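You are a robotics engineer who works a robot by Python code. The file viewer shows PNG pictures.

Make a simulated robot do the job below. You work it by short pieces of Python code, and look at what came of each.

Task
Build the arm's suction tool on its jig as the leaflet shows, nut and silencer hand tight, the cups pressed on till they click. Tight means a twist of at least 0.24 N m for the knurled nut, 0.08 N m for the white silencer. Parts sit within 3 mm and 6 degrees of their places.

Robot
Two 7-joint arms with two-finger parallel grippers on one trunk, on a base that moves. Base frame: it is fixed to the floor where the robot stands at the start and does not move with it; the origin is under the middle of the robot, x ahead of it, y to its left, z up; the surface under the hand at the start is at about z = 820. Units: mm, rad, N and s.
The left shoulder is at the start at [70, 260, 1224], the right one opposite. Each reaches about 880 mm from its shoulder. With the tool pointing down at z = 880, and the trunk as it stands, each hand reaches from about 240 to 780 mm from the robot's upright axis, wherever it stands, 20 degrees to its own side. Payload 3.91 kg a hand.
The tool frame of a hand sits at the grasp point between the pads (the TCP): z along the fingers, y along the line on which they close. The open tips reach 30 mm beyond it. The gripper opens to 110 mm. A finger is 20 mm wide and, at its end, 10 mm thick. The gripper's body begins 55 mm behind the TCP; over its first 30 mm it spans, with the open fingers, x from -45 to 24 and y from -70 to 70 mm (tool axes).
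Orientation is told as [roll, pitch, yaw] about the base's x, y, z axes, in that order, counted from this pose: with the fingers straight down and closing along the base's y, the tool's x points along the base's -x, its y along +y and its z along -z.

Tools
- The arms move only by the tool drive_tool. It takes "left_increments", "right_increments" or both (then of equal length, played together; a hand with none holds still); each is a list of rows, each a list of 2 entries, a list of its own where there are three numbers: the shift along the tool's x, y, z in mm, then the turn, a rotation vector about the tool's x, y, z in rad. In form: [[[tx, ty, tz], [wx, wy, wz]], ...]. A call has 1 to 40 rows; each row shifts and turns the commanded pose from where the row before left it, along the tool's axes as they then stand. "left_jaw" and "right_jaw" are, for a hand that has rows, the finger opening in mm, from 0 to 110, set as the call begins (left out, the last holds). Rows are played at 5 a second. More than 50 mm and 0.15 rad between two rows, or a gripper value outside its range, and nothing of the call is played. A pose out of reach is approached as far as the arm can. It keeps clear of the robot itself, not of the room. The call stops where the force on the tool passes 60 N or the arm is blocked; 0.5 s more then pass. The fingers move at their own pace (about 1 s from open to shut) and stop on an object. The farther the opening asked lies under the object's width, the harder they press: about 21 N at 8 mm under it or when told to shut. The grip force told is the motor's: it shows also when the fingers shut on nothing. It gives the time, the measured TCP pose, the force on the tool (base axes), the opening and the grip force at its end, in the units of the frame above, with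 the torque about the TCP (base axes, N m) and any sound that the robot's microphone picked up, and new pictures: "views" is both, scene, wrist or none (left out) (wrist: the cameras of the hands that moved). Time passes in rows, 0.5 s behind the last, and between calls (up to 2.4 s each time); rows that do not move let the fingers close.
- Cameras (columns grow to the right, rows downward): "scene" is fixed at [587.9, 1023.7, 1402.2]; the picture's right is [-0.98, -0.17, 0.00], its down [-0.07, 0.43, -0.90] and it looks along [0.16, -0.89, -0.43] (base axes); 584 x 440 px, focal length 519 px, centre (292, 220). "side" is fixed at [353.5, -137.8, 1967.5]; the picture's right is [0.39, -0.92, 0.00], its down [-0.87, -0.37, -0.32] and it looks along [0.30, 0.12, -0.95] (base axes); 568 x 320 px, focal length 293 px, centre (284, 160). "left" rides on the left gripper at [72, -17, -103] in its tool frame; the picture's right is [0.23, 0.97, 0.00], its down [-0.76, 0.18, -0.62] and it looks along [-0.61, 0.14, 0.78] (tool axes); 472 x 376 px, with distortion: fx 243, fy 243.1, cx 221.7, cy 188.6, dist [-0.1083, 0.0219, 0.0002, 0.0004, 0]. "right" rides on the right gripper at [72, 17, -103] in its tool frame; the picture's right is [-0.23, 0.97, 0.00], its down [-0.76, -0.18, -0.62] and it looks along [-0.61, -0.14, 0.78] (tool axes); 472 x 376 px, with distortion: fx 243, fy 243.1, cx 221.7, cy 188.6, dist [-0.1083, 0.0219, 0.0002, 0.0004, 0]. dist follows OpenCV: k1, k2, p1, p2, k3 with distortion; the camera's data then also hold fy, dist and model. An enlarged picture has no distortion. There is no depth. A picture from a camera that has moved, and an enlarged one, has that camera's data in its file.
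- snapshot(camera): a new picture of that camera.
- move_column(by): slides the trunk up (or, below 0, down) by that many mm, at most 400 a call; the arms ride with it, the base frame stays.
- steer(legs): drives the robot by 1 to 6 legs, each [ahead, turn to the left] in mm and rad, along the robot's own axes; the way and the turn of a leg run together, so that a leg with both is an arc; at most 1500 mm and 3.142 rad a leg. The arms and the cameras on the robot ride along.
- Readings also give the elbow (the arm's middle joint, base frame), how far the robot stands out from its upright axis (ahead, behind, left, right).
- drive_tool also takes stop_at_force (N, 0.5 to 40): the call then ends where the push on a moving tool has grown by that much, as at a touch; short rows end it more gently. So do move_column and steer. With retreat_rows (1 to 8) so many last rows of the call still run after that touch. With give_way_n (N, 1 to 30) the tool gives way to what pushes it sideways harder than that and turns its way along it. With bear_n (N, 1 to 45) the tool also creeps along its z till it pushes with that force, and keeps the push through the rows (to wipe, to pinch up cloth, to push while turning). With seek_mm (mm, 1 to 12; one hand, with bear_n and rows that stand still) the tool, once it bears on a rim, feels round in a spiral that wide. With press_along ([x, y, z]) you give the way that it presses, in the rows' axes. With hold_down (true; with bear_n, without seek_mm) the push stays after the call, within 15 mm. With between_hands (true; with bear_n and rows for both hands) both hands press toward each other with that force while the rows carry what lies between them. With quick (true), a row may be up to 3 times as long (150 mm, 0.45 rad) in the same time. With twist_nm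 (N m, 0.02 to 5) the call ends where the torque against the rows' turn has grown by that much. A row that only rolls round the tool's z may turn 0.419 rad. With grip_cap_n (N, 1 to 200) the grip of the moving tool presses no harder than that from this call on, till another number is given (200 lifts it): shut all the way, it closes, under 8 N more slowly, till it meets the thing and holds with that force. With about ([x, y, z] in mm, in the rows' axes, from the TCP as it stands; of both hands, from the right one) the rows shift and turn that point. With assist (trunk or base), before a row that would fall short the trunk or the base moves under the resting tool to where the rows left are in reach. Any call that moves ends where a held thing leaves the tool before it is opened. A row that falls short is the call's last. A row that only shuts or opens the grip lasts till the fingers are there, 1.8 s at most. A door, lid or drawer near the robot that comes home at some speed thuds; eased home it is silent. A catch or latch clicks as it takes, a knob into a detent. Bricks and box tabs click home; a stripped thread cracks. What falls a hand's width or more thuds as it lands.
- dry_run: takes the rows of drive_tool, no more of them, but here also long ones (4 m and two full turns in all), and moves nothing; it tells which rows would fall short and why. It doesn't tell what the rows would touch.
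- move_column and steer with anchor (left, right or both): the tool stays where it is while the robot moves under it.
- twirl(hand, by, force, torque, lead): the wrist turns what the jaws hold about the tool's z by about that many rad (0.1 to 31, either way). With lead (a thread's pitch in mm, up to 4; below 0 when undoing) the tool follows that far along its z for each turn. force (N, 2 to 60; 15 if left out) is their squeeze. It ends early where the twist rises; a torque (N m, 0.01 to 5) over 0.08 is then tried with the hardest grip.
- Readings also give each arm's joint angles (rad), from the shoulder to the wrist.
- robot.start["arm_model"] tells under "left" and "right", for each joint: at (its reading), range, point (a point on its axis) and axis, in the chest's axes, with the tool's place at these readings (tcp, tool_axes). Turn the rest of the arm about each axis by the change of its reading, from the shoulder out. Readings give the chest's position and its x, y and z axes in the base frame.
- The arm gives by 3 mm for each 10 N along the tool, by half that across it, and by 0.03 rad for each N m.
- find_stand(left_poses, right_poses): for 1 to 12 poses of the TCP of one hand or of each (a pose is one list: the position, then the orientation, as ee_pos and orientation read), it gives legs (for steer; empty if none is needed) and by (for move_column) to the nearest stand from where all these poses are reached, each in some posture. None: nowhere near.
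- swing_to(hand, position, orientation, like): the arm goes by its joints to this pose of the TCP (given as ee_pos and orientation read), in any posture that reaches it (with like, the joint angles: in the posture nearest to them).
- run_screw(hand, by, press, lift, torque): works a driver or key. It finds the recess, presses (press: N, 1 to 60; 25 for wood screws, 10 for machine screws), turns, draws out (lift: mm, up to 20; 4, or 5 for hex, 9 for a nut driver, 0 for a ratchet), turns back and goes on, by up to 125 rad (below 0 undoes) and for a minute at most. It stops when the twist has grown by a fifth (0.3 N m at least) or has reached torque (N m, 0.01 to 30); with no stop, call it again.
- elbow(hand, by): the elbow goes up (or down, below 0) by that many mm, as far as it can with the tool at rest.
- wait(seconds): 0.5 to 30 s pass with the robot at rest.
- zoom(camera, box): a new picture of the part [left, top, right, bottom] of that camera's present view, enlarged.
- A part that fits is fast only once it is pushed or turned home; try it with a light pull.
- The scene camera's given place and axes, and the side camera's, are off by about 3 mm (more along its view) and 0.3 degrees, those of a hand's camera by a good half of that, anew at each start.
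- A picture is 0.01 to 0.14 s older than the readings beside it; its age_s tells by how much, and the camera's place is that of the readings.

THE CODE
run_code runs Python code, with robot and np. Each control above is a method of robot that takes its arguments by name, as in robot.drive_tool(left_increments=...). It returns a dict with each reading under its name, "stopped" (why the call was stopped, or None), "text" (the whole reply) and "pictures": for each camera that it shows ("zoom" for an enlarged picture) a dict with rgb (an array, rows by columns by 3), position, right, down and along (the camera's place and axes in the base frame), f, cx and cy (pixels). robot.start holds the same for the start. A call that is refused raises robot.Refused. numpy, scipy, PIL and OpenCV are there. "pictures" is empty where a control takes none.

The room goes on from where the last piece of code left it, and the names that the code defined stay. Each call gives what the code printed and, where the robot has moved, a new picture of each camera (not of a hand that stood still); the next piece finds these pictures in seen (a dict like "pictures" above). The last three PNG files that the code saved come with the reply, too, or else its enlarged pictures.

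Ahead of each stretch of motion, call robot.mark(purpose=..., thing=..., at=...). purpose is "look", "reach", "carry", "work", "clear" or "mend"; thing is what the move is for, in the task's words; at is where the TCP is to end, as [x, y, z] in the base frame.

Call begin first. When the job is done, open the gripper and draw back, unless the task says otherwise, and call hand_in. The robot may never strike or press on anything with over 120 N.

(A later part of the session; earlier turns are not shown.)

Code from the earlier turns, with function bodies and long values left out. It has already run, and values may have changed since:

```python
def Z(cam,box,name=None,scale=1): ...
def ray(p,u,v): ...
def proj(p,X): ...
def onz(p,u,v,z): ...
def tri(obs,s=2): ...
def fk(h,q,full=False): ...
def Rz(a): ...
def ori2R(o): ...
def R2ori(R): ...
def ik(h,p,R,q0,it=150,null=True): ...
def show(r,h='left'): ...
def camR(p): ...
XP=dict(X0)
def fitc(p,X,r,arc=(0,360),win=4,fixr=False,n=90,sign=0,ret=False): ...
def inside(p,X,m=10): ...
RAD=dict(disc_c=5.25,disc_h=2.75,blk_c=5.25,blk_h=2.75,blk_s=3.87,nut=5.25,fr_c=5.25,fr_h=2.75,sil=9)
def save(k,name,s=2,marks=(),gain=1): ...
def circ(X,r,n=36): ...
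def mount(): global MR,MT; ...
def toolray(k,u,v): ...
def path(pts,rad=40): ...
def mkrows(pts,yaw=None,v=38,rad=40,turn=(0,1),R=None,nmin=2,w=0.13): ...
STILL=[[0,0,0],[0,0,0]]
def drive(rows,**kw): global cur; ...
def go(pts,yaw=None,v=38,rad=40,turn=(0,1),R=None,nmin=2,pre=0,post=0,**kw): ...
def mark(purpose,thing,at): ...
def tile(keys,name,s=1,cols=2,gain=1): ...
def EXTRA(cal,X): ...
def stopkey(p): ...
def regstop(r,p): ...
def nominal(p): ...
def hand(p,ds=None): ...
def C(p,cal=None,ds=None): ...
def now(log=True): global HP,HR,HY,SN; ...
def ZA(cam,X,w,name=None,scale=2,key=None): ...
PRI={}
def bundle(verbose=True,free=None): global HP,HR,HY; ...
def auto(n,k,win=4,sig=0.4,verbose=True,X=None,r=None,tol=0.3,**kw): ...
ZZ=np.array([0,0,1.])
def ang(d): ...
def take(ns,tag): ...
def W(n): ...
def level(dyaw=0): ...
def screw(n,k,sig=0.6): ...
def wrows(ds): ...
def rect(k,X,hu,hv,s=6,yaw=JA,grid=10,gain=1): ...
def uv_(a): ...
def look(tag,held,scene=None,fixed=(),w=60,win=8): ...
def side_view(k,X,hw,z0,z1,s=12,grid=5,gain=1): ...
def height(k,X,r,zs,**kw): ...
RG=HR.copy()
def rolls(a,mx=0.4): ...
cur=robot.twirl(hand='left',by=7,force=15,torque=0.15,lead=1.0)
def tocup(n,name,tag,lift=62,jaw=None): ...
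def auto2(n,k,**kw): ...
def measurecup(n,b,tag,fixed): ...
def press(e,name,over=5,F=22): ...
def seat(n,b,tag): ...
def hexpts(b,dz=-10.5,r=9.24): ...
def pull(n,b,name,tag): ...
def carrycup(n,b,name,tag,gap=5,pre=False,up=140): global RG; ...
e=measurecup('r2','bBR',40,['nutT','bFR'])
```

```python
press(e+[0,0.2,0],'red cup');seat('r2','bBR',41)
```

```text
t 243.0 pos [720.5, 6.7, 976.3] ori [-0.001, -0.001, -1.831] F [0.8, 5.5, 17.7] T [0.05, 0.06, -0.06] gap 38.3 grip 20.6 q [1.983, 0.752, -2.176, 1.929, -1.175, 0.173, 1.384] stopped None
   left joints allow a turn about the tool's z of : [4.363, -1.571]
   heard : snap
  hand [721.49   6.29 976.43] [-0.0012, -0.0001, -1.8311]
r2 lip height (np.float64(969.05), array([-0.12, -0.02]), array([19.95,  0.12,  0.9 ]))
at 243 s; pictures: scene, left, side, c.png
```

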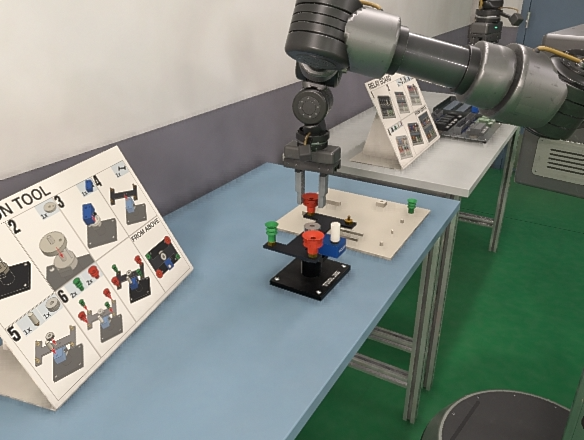

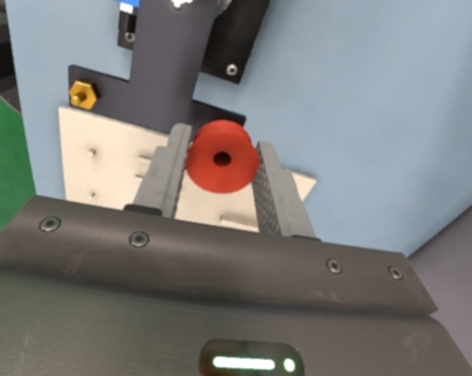

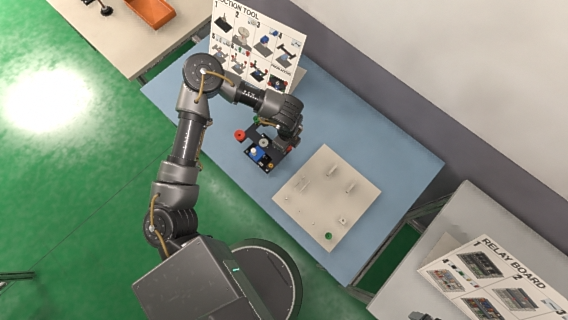

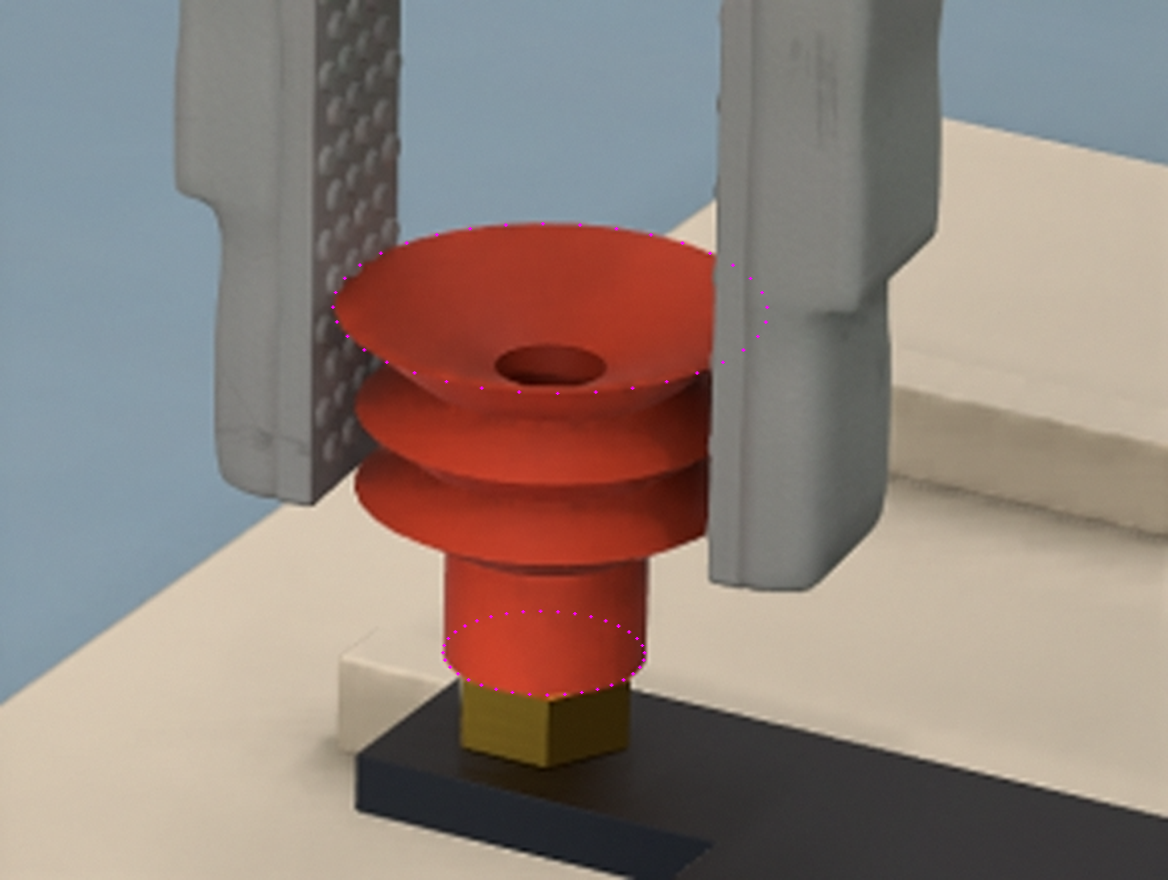

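```python
pull('r2','bBR','red cup',42)
tocup('g2','green cup',43,lift=48,jaw=52)
```

```text
t 243.9 pos [720.5, 6.8, 976.3] ori [-0.003, -0.001, -1.833] F [-1.3, 1.1, -2.7] T [-0.03, -0.03, 0.01] gap 38.3 grip 20.4 q [1.986, 0.756, -2.175, 1.936, -1.178, 0.173, 1.388] stopped None
   left_mean force : [-0.61, 0.31, -1.99]
   right_mean force : [-0.59, -0.19, -0.56]
   left joints allow a turn about the tool's z of : [4.363, -1.571]
  hand [721.56   6.4  976.46] [-0.0027, -0.0007, -1.8323]
r2 lip height (np.float64(969.08), array([-0.12, -0.02]), array([19.99,  0.14,  0.92]))
t 244.7 pos [721.2, 6.5, 978.2] ori [-0.003, -0.001, -1.831] F [0.5, 0.5, -0.6] T [-0.03, 0.01, 0.01] gap 52.3 grip 0.1 q [1.988, 0.756, -2.173, 1.936, -1.18, 0.175, 1.388] stopped None
   left_mean force : [-0.19, 0.6, -0.89]
   right_mean force : [0.08, -0.31, -0.15]
   left joints allow a turn about the tool's z of : [4.363, -1.571]
  hand [721.45   6.52 977.82] [-0.0024, 0.0, -1.8327]
t 248.3 pos [490.6, -255.9, 869.9] ori [-0.001, -0.004, -1.826] F [0.6, 0.3, 0.0] T [0.04, 0.02, -0.01] gap 52.3 grip 0.1 q [1.681, -0.096, -2.056, 1.758, -1.059, 0.019, 2.105] stopped None
   left joints allow a turn about the tool's z of : [5.236, -0.873]
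  hand [ 491.27 -256.83  870.1 ] [-0.002, -0.0035, -1.8251]
[ 490.42 -254.96  869.27]
g2 L43_g2 [-0.24 -0.28  0.  ] r 13.55 res 0.20 ok 0.99 True
left [ 0.32  0.35  3.07 -2.27 -1.5   0.69] +- [0.19 0.23 0.26 0.65 0.6  0.59]
left [ 493.2 -183.   975.1] [-0.48  1.1  -0.28 -0.75 -0.81 -0.93] prior [-0.67  0.93 -0.2  -0.75 -0.8  -0.93] +- [0.25 0.37 0.45 0.9  0.9  0.9 ]
g2 [ 489.84 -254.85  864.7 ] +- [0.28 0.34 0.35]
rms 0.46 [] fing 1.8
hand [ 491.47 -256.65  870.02] [-0.002, -0.0035, -1.8251]
in hand [ 1.35 -2.02  5.32]
at 248 s; pictures: scene, left, side, c.png, a.png
```

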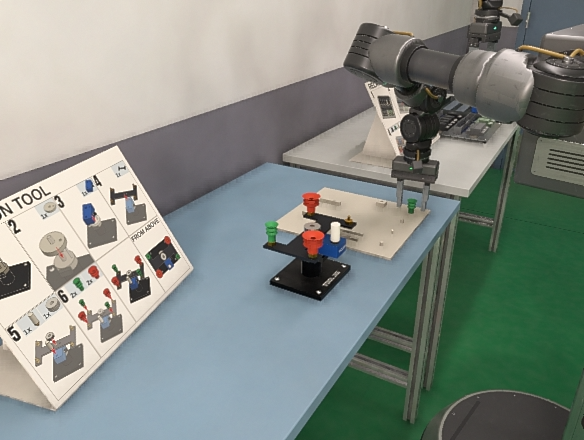

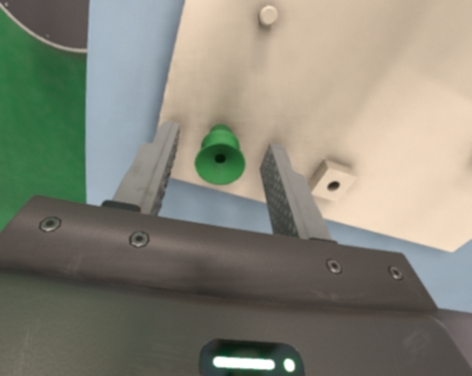

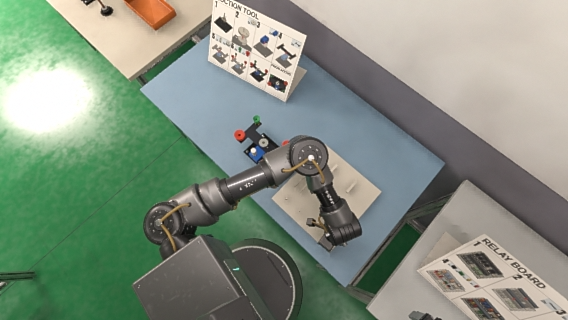

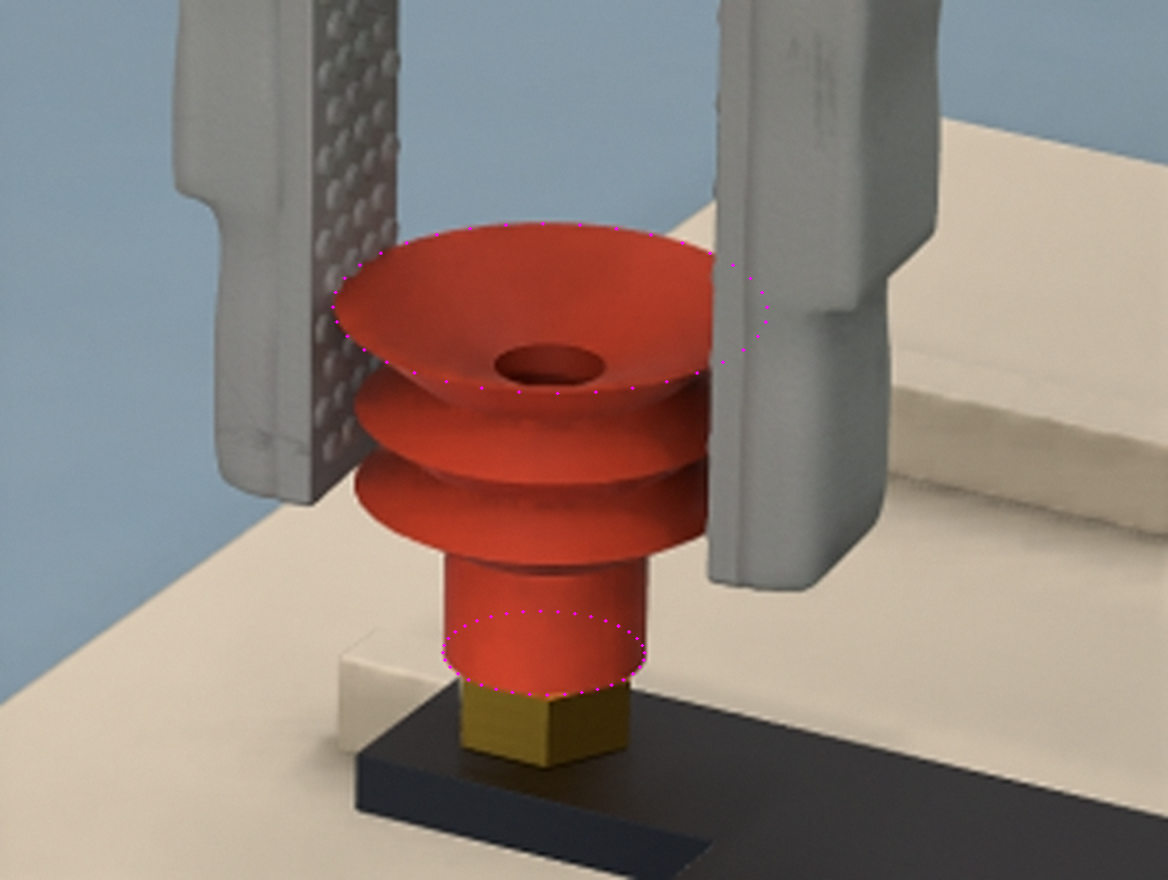

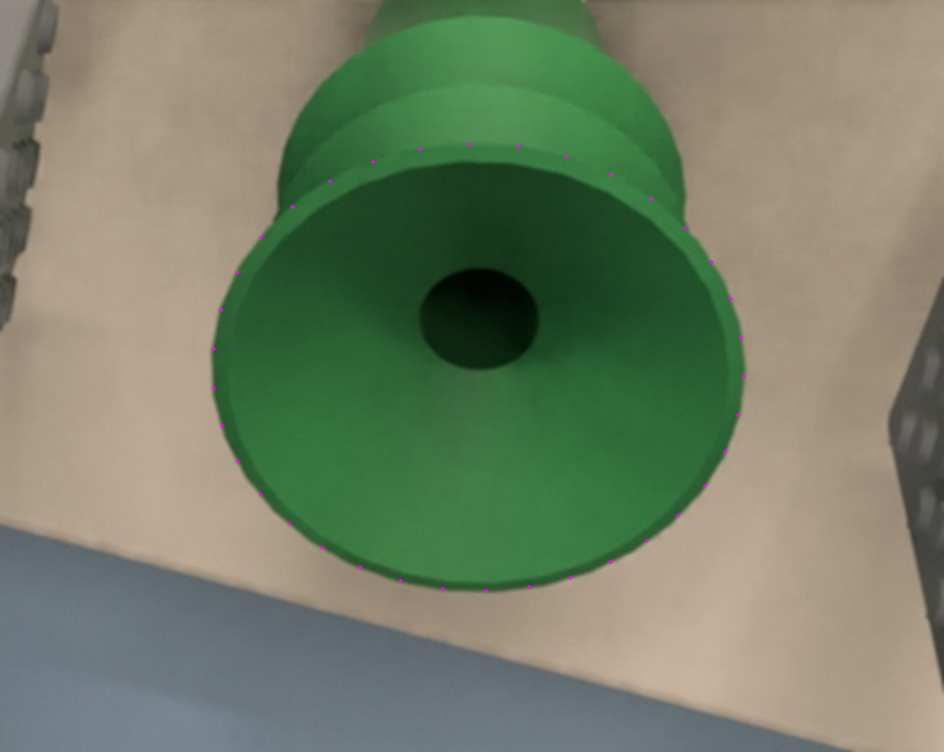

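```python
XP['cBR']=XP['bBR']+25*ZZ;RAD['cBR']=20;auto2('cBR','S42_r2',arc=[(-130,125)]);PRI['cBR']=lambda X:(X['cBR']-X['bBR']-25*ZZ)/0.1
carrycup('g2','bFR','green cup',44,pre=True)
e=measurecup('g2','bFR',44,['cBR','nutT'])
ZA('left',XP['bFR']-8*ZZ,60,key='L44_hex');save('L44_hex','c.png',marks=[hexpts('bFR',r=9.1),hexpts('bFR',-18,r=9.1),circ(XP['bFR']-10*ZZ,3,18),circ(XP['bFR']-e,7.4)])
```

```text
cBR S42_r2 [ 0.12 -1.8  -0.7 ] [20.03  0.12  0.92] True
t 249.0 pos [488.7, -254.5, 869.1] ori [-0.001, -0.004, -1.826] F [0.2, -0.9, -1.0] T [0.03, -0.02, 0.0] gap 35.6 grip 0.0 q [1.679, -0.098, -2.054, 1.763, -1.061, 0.016, 2.11] stopped None
   left joints allow a turn about the tool's z of : [5.236, -0.873]
  hand [ 489.23 -254.96  869.48] [-0.0025, -0.0039, -1.8261]
t 249.6 pos [488.8, -254.7, 869.0] ori [-0.001, -0.004, -1.826] F [0.3, 0.3, 0.7] T [0.02, -0.01, -0.03] gap 25.3 grip 20.4 q [1.679, -0.098, -2.054, 1.761, -1.061, 0.016, 2.11] stopped None
   left_mean force : [-0.01, 0.34, 0.16]
   right_mean force : [0.23, -0.05, -0.05]
   left joints allow a turn about the tool's z of : [5.236, -0.873]
  hand [ 489.33 -255.15  869.42] [-0.0025, -0.0038, -1.8261]
t 253.2 pos [637.6, 37.3, 989.1] ori [-0.001, -0.004, -1.826] F [-0.1, -0.3, 0.3] T [-0.01, 0.02, 0.0] gap 25.3 grip 20.7 q [2.018, 0.853, -2.082, 2.307, -1.253, 0.106, 1.669] stopped None
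   left joints allow a turn about the tool's z of : [4.538, -1.222]
  hand [638.06  36.92 989.1 ] [-0.0019, -0.0034, -1.8246]
[636.98  37.15 988.73]
j1 L44_j1 [ 0.1 -0.1  0. ] size 1.05 True
j4 L44_j4 no blob
cBR L44_cBR [-1.11  1.27  0.7 ] [19.69  0.15  1.  ] True
nutT L44_nutT [ 0.16 -0.21 -1.4 ] [5.3  0.07 1.  ] True
h_g2 L44_h_g2 [ 0.19  0.13 -1.4 ] [13.68  0.21  0.87] True
h_g2 S44_h_g2 [ 0.26 -1.19  0.  ] [13.58  0.24  0.7 ] False
left [ 0.32  0.4   3.06 -2.12 -1.57  0.7 ] +- [0.19 0.22 0.26 0.6  0.59 0.58]
left [ 639.7  111.3 1093.9] [-0.5   0.56  0.97 -0.43 -0.66 -1.73] prior [-0.46  0.38  0.   -0.77 -0.77 -1.41] +- [0.17 0.17 0.21 0.78 0.79 0.79]
bFR [636.53  37.69 944.02] +- [0.19 0.2  0.18]
h_g2 [ 1.17 -0.53  5.19] +- [26.73  6.38 41.77]
rms 0.46 [] fing 1.8
hand [638.03  37.11 990.07] [-0.0021, -0.0031, -1.8249]
top [ 1.26  0.67 40.85] bottom [1.28 0.69 5.85]
at 253 s; pictures: scene, left, side, a.png, b.png, c.png
```

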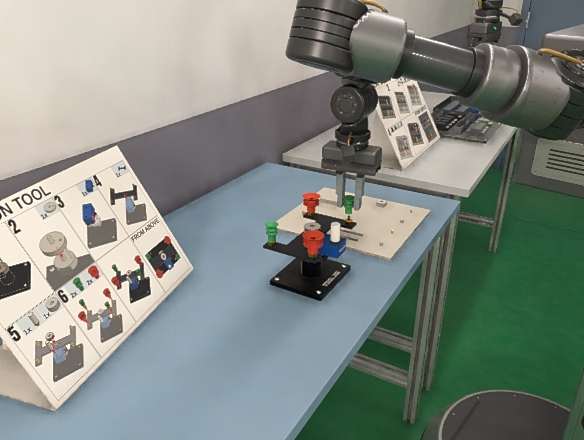

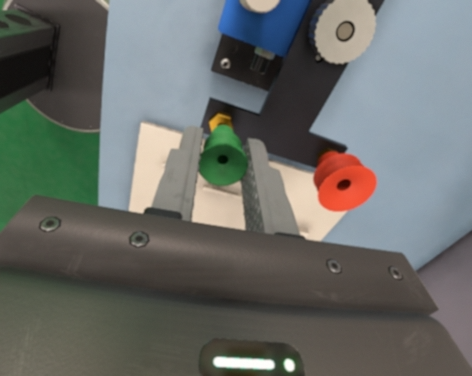

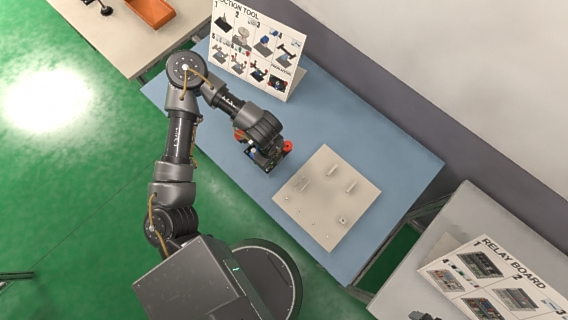

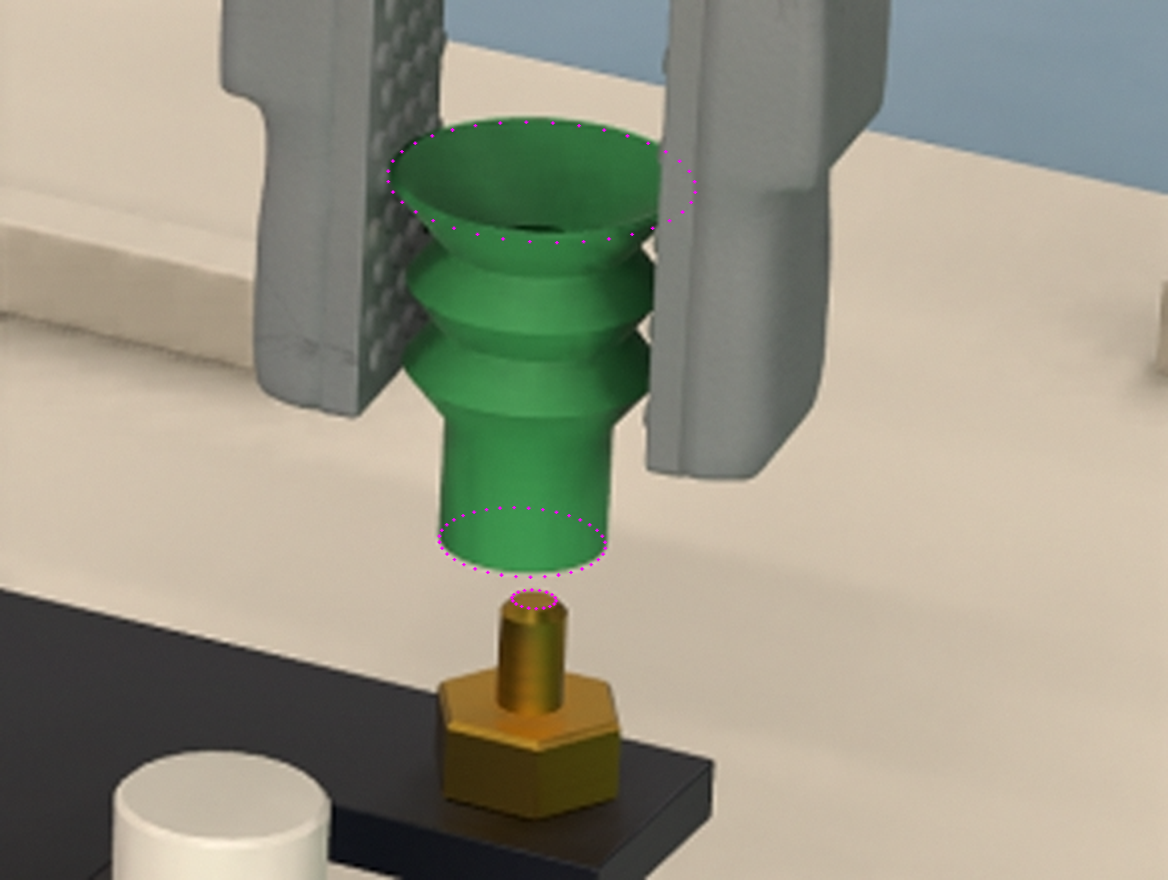

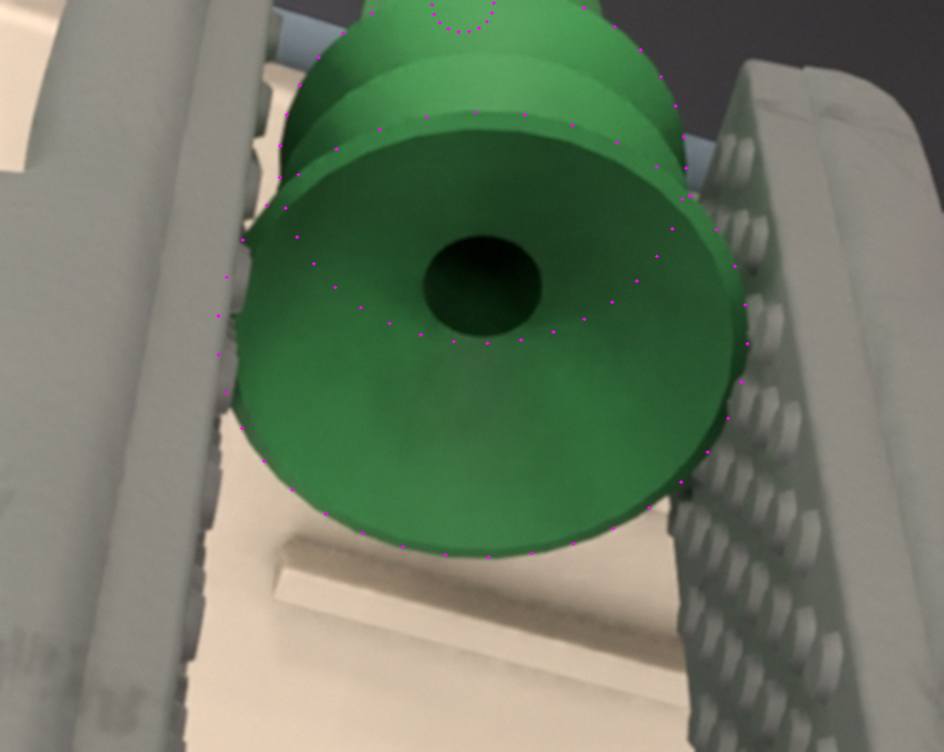

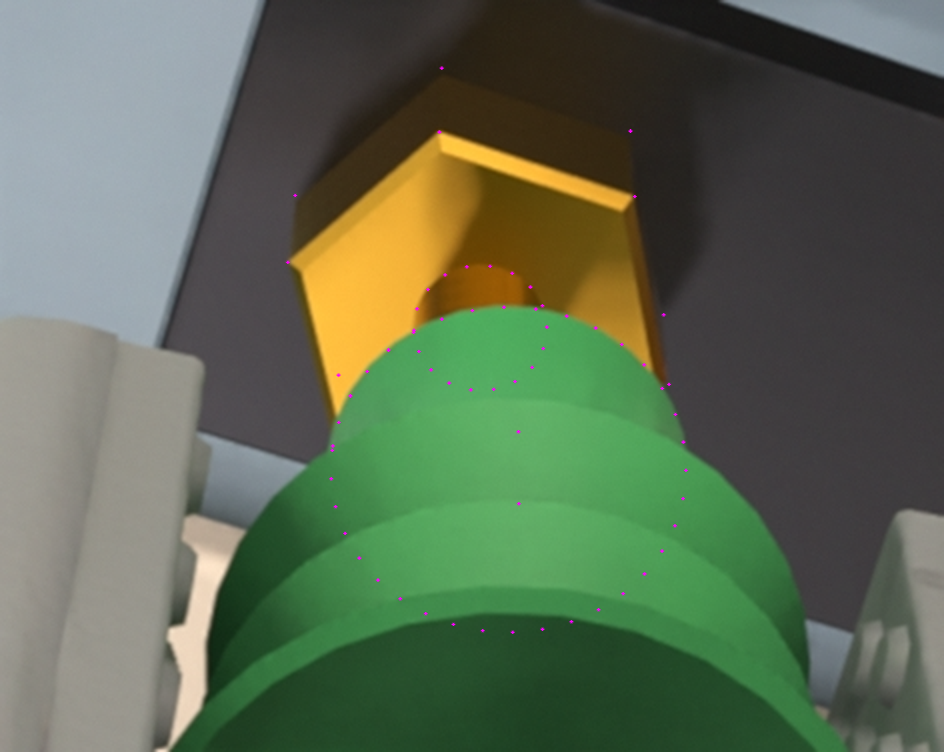

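```python
press(np.array([-1.15,-0.9,-6.35]),'green cup');seat('g2','bFR',45)
```

```text
t 255.6 pos [636.1, 35.6, 974.2] ori [0.001, -0.002, -1.826] F [1.2, 1.8, 13.7] T [0.08, 0.07, 0.05] gap 25.3 grip 20.8 q [1.969, 0.846, -2.089, 2.297, -1.239, 0.058, 1.663] stopped None
   left joints allow a turn about the tool's z of : [4.538, -1.222]
   heard : snap
  hand [636.24  36.05 973.43] [0.0, -0.0019, -1.8243]
g2 lip height (np.float64(971.93), array([0.27, 0.01]), array([13.76,  0.34,  0.29]))
at 256 s; pictures: scene, left, side, c.png
```

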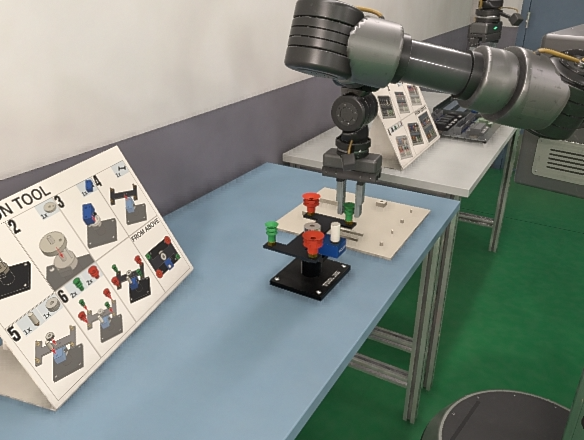

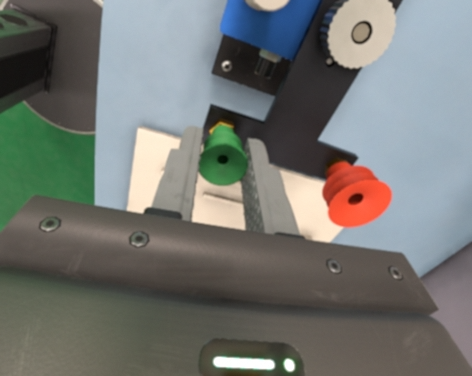

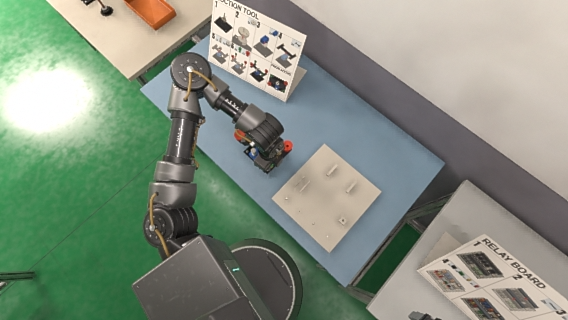

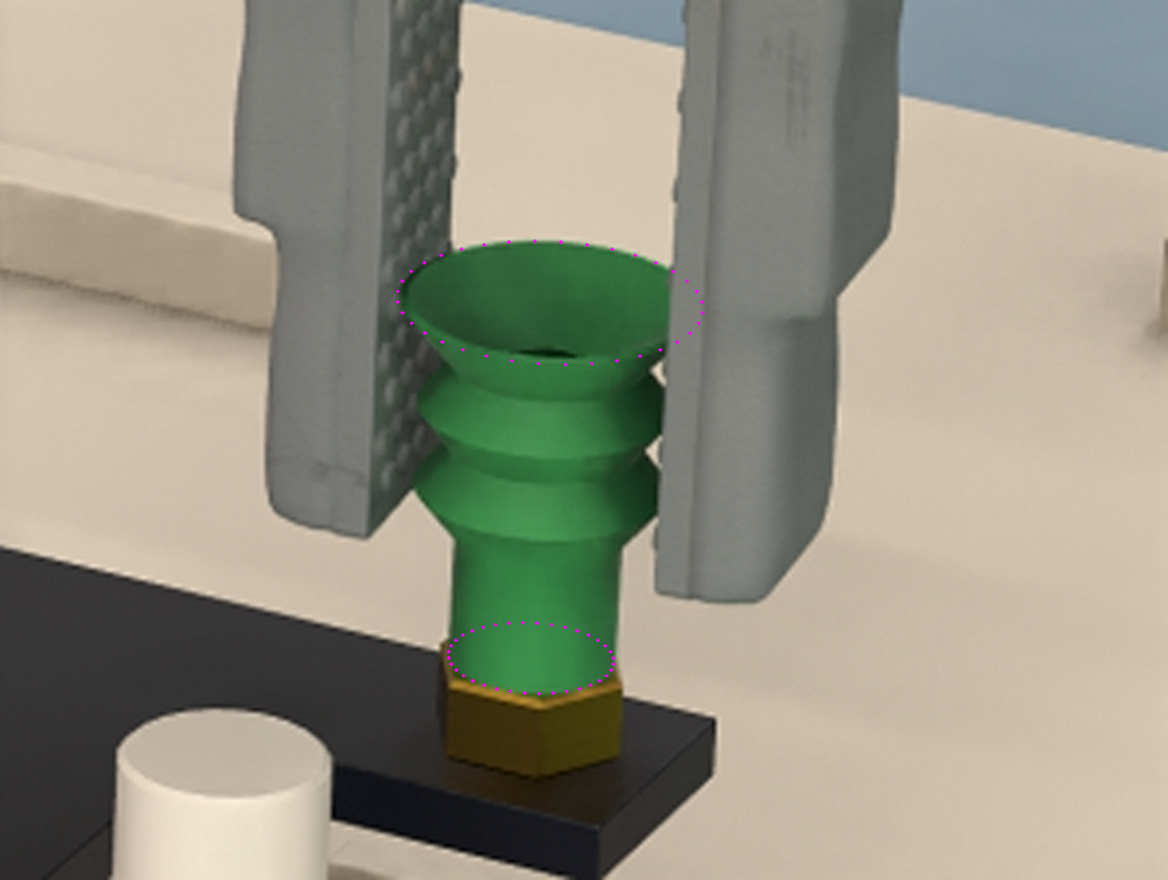

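```python
mark('work','green cup',HP+[0,0,0.5])
drive(wrows([[0.1,0.2,4.2],[0,0,3.4]])+[STILL,STILL])
ZA('scene',XP['bFR']+10*ZZ,50,key='S46');save('S46','c.png',marks=[circ(XP['bFR']+25*ZZ,13.5),circ(XP['bFR']-10*ZZ,7.4)])
```

```text
t 256.5 pos [636.3, 35.6, 974.3] ori [-0.002, -0.004, -1.826] F [-1.1, 0.5, -5.1] T [0.02, 0.01, 0.03] gap 25.3 grip 20.7 q [1.988, 0.843, -2.11, 2.302, -1.223, 0.063, 1.669] stopped None
   left_mean force : [-1.01, -0.56, -5.36]
   right_mean force : [-0.31, 0.34, 0.25]
   left joints allow a turn about the tool's z of : [4.538, -1.222]
  hand [636.46  35.66 974.41] [-0.0032, -0.0038, -1.8256]
at 257 s; pictures: scene, side, c.png
```

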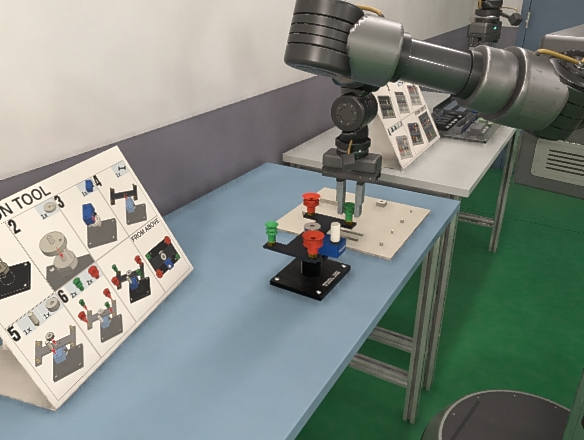

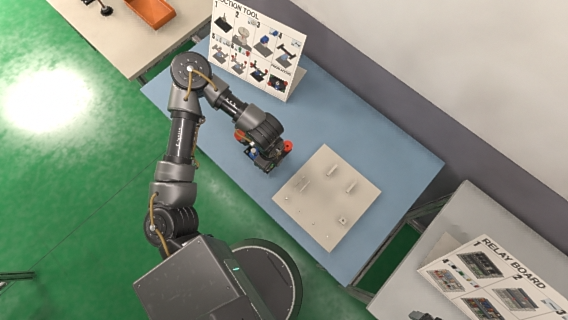

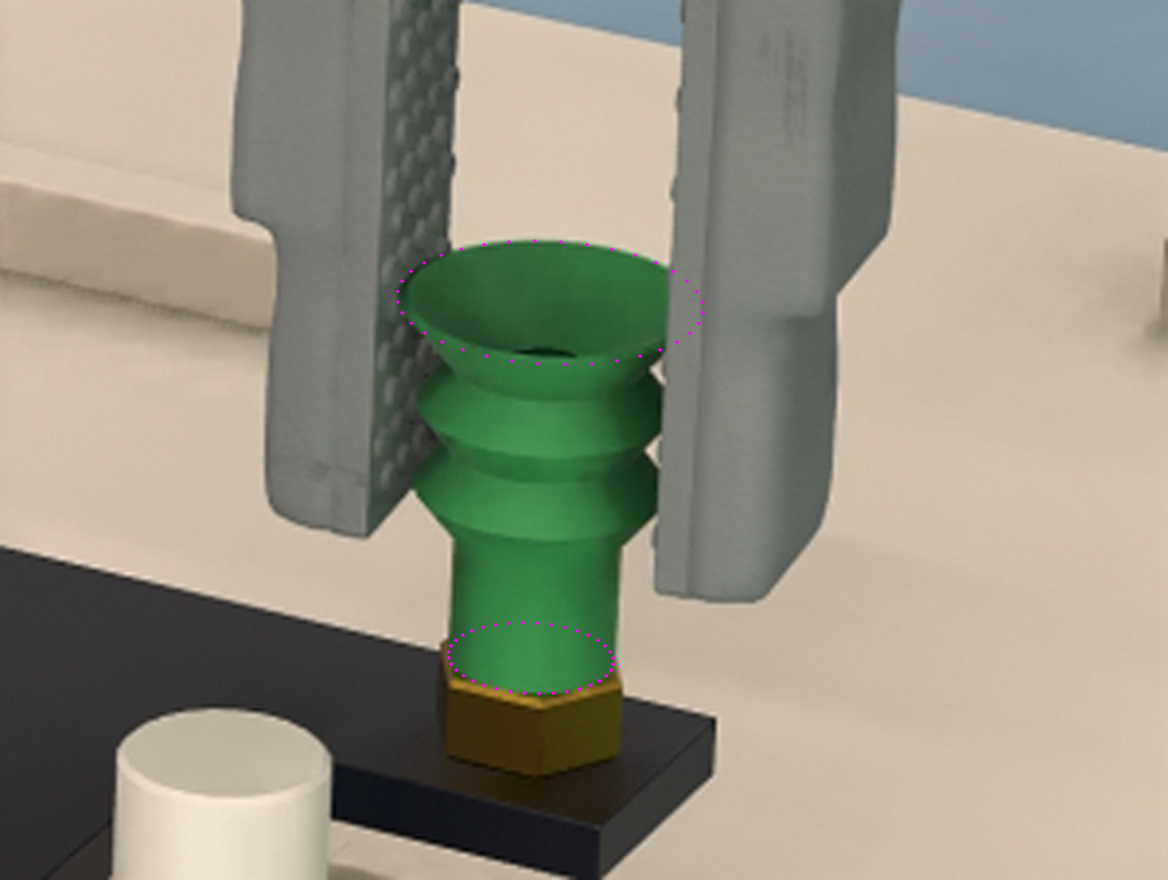

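```python
T=np.array([640,-10,1130.])
mark('clear','green cup',T)
go([HP+[0,0,80],T],rad=40,pre=3,left_jaw=70)
ZA('scene',XP['stud']-10*ZZ,125,'a.png',key='S47')
ZA('left',XP['stud'],230,'b.png',key='L47')
for n,b in(('r1','bFL'),('g1','bBL'),('r2','bBR'),('g2','bFR')):
    k='S47'+n;ZA('scene',XP[b]+15*ZZ,50,key=k);print(n,height(k,XP[b],RAD[n],np.arange(968,971,.5),win=2.5))
ZA('scene',XP['port']+22*ZZ,50,key='S47s');print('silencer',height('S47s',XP['port'],8.4,np.arange(958,963,1.)))
ZA('scene',XP['stud'],50,key='S47n');print('nut',height('S47n',XP['stud'],5.27,np.arange(941,946,1.)))
Z('side',[255,60,295,98],'c.png',2);
```

```text
t 260.3 pos [639.6, -9.7, 1130.7] ori [-0.001, -0.004, -1.826] F [-0.1, 0.3, 0.8] T [-0.01, 0.01, 0.0] gap 70.4 grip 0.0 q [2.391, 0.688, -2.103, 2.182, -1.239, 0.518, 1.686] stopped None
   left joints allow a turn about the tool's z of : [4.712, -1.222]
  hand [ 640.18   -9.8  1130.87] [-0.0021, -0.0037, -1.8247]
r1 (np.float64(969.09), array([-0.02, -0.  ]), array([20.03,  0.11,  0.99]))
g1 (np.float64(969.1), array([-0.01, -0.  ]), array([13.49,  0.11,  0.98]))
r2 (np.float64(969.16), array([-0.03, -0.  ]), array([19.96,  0.11,  0.97]))
g2 (np.float64(969.11), array([-0.07, -0.  ]), array([13.51,  0.11,  0.91]))
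silencer (np.float64(960.07), array([-0.06, -0.  ]), array([8.37, 0.16, 0.87]))
nut (np.float64(942.85), array([-0.07, -0.01]), array([5.32, 0.1 , 0.99]))
at 260 s; pictures: scene, left, side, a.png, b.png, c.png
```

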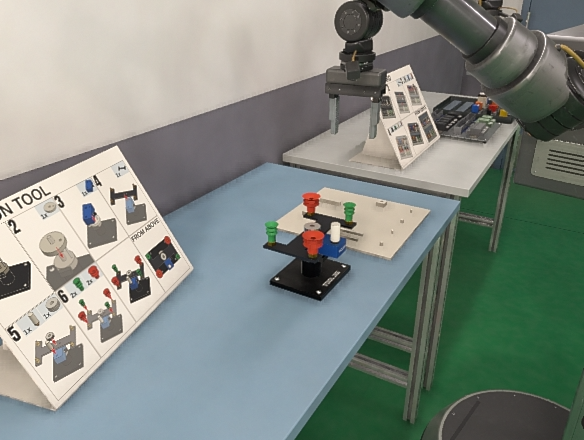

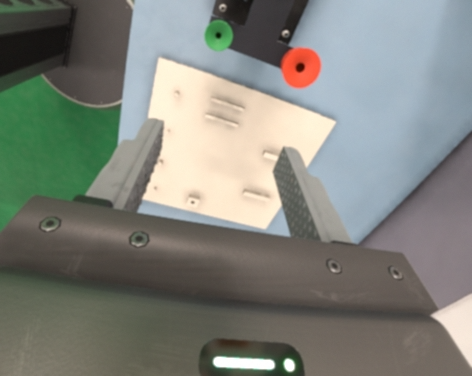

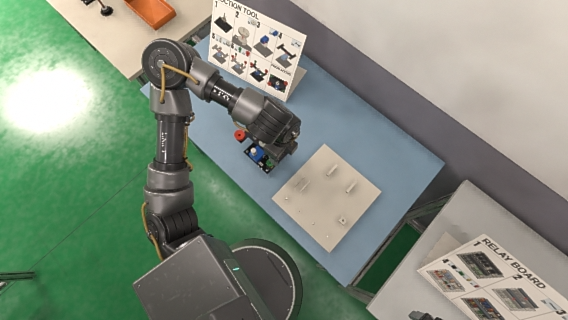

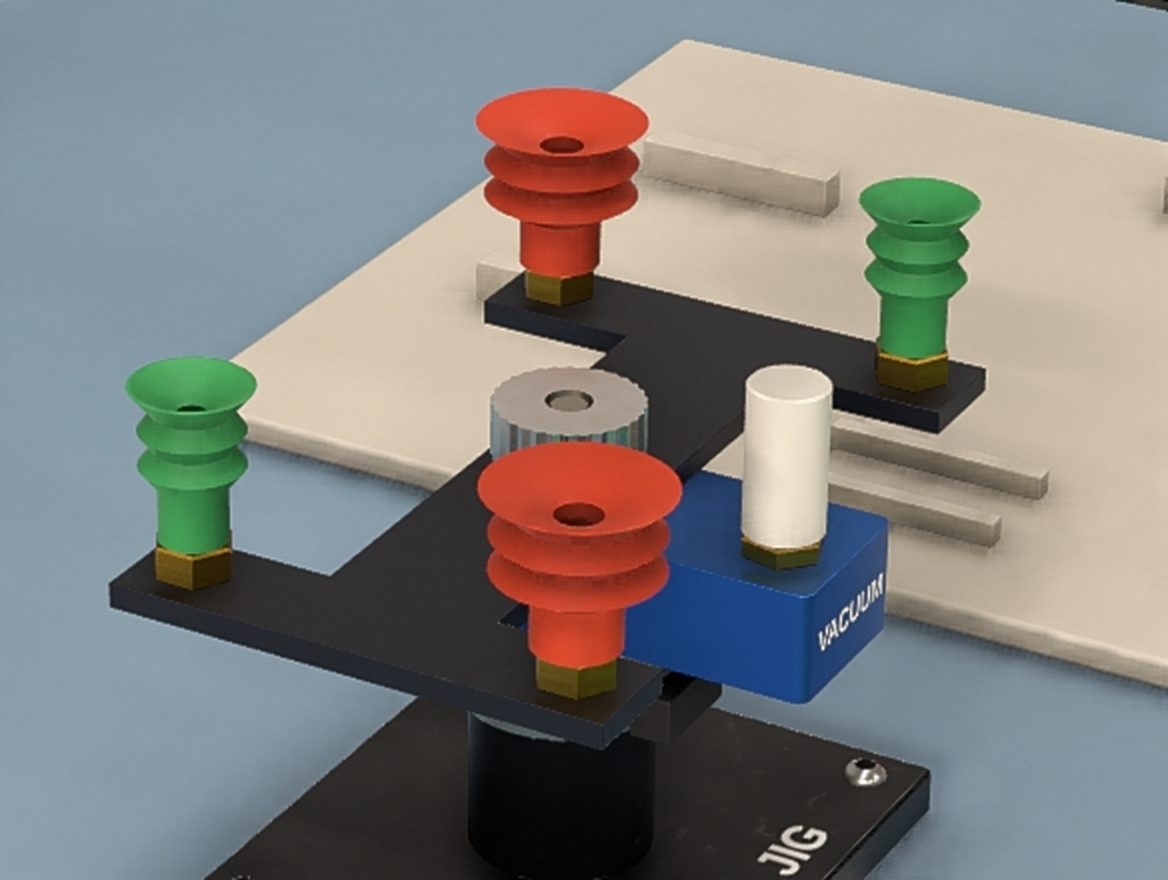

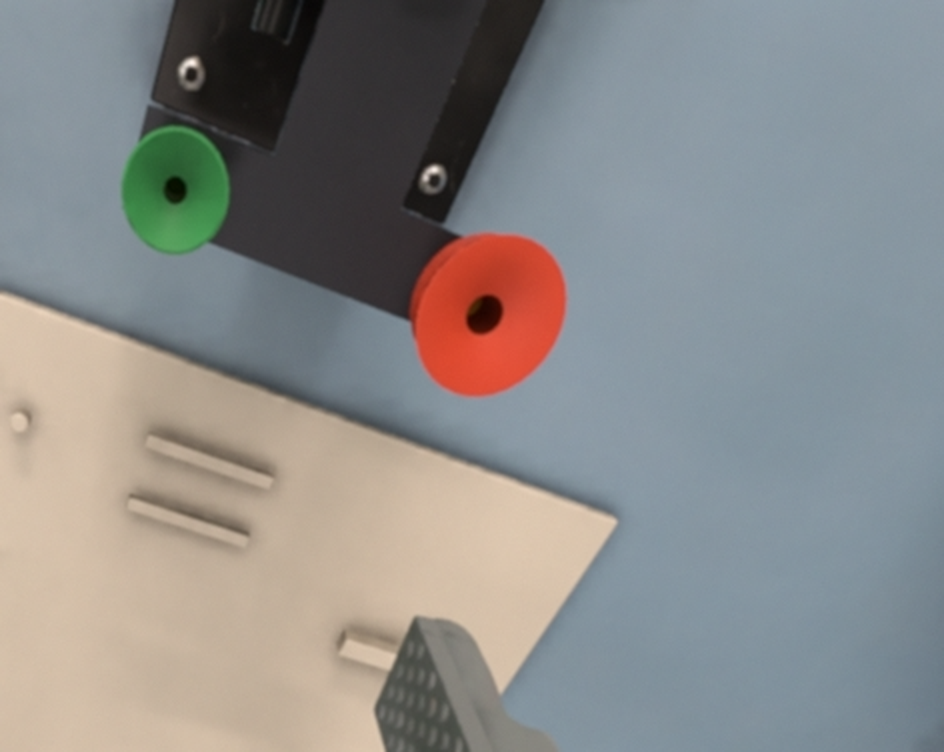

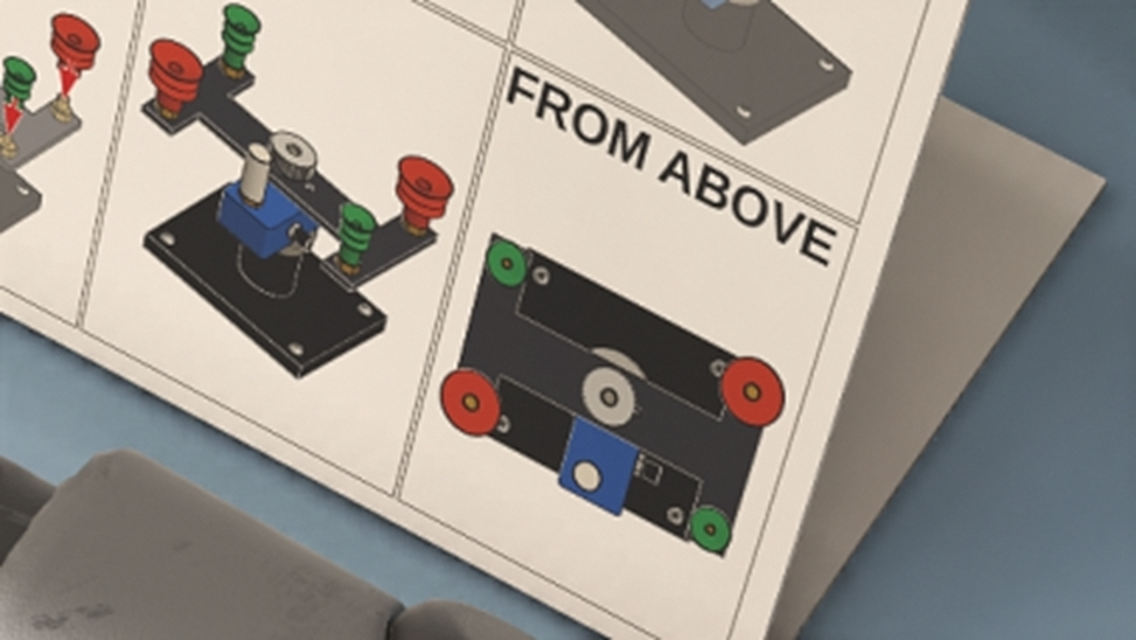

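Request:
hand_in()

```text
Handed in.
```

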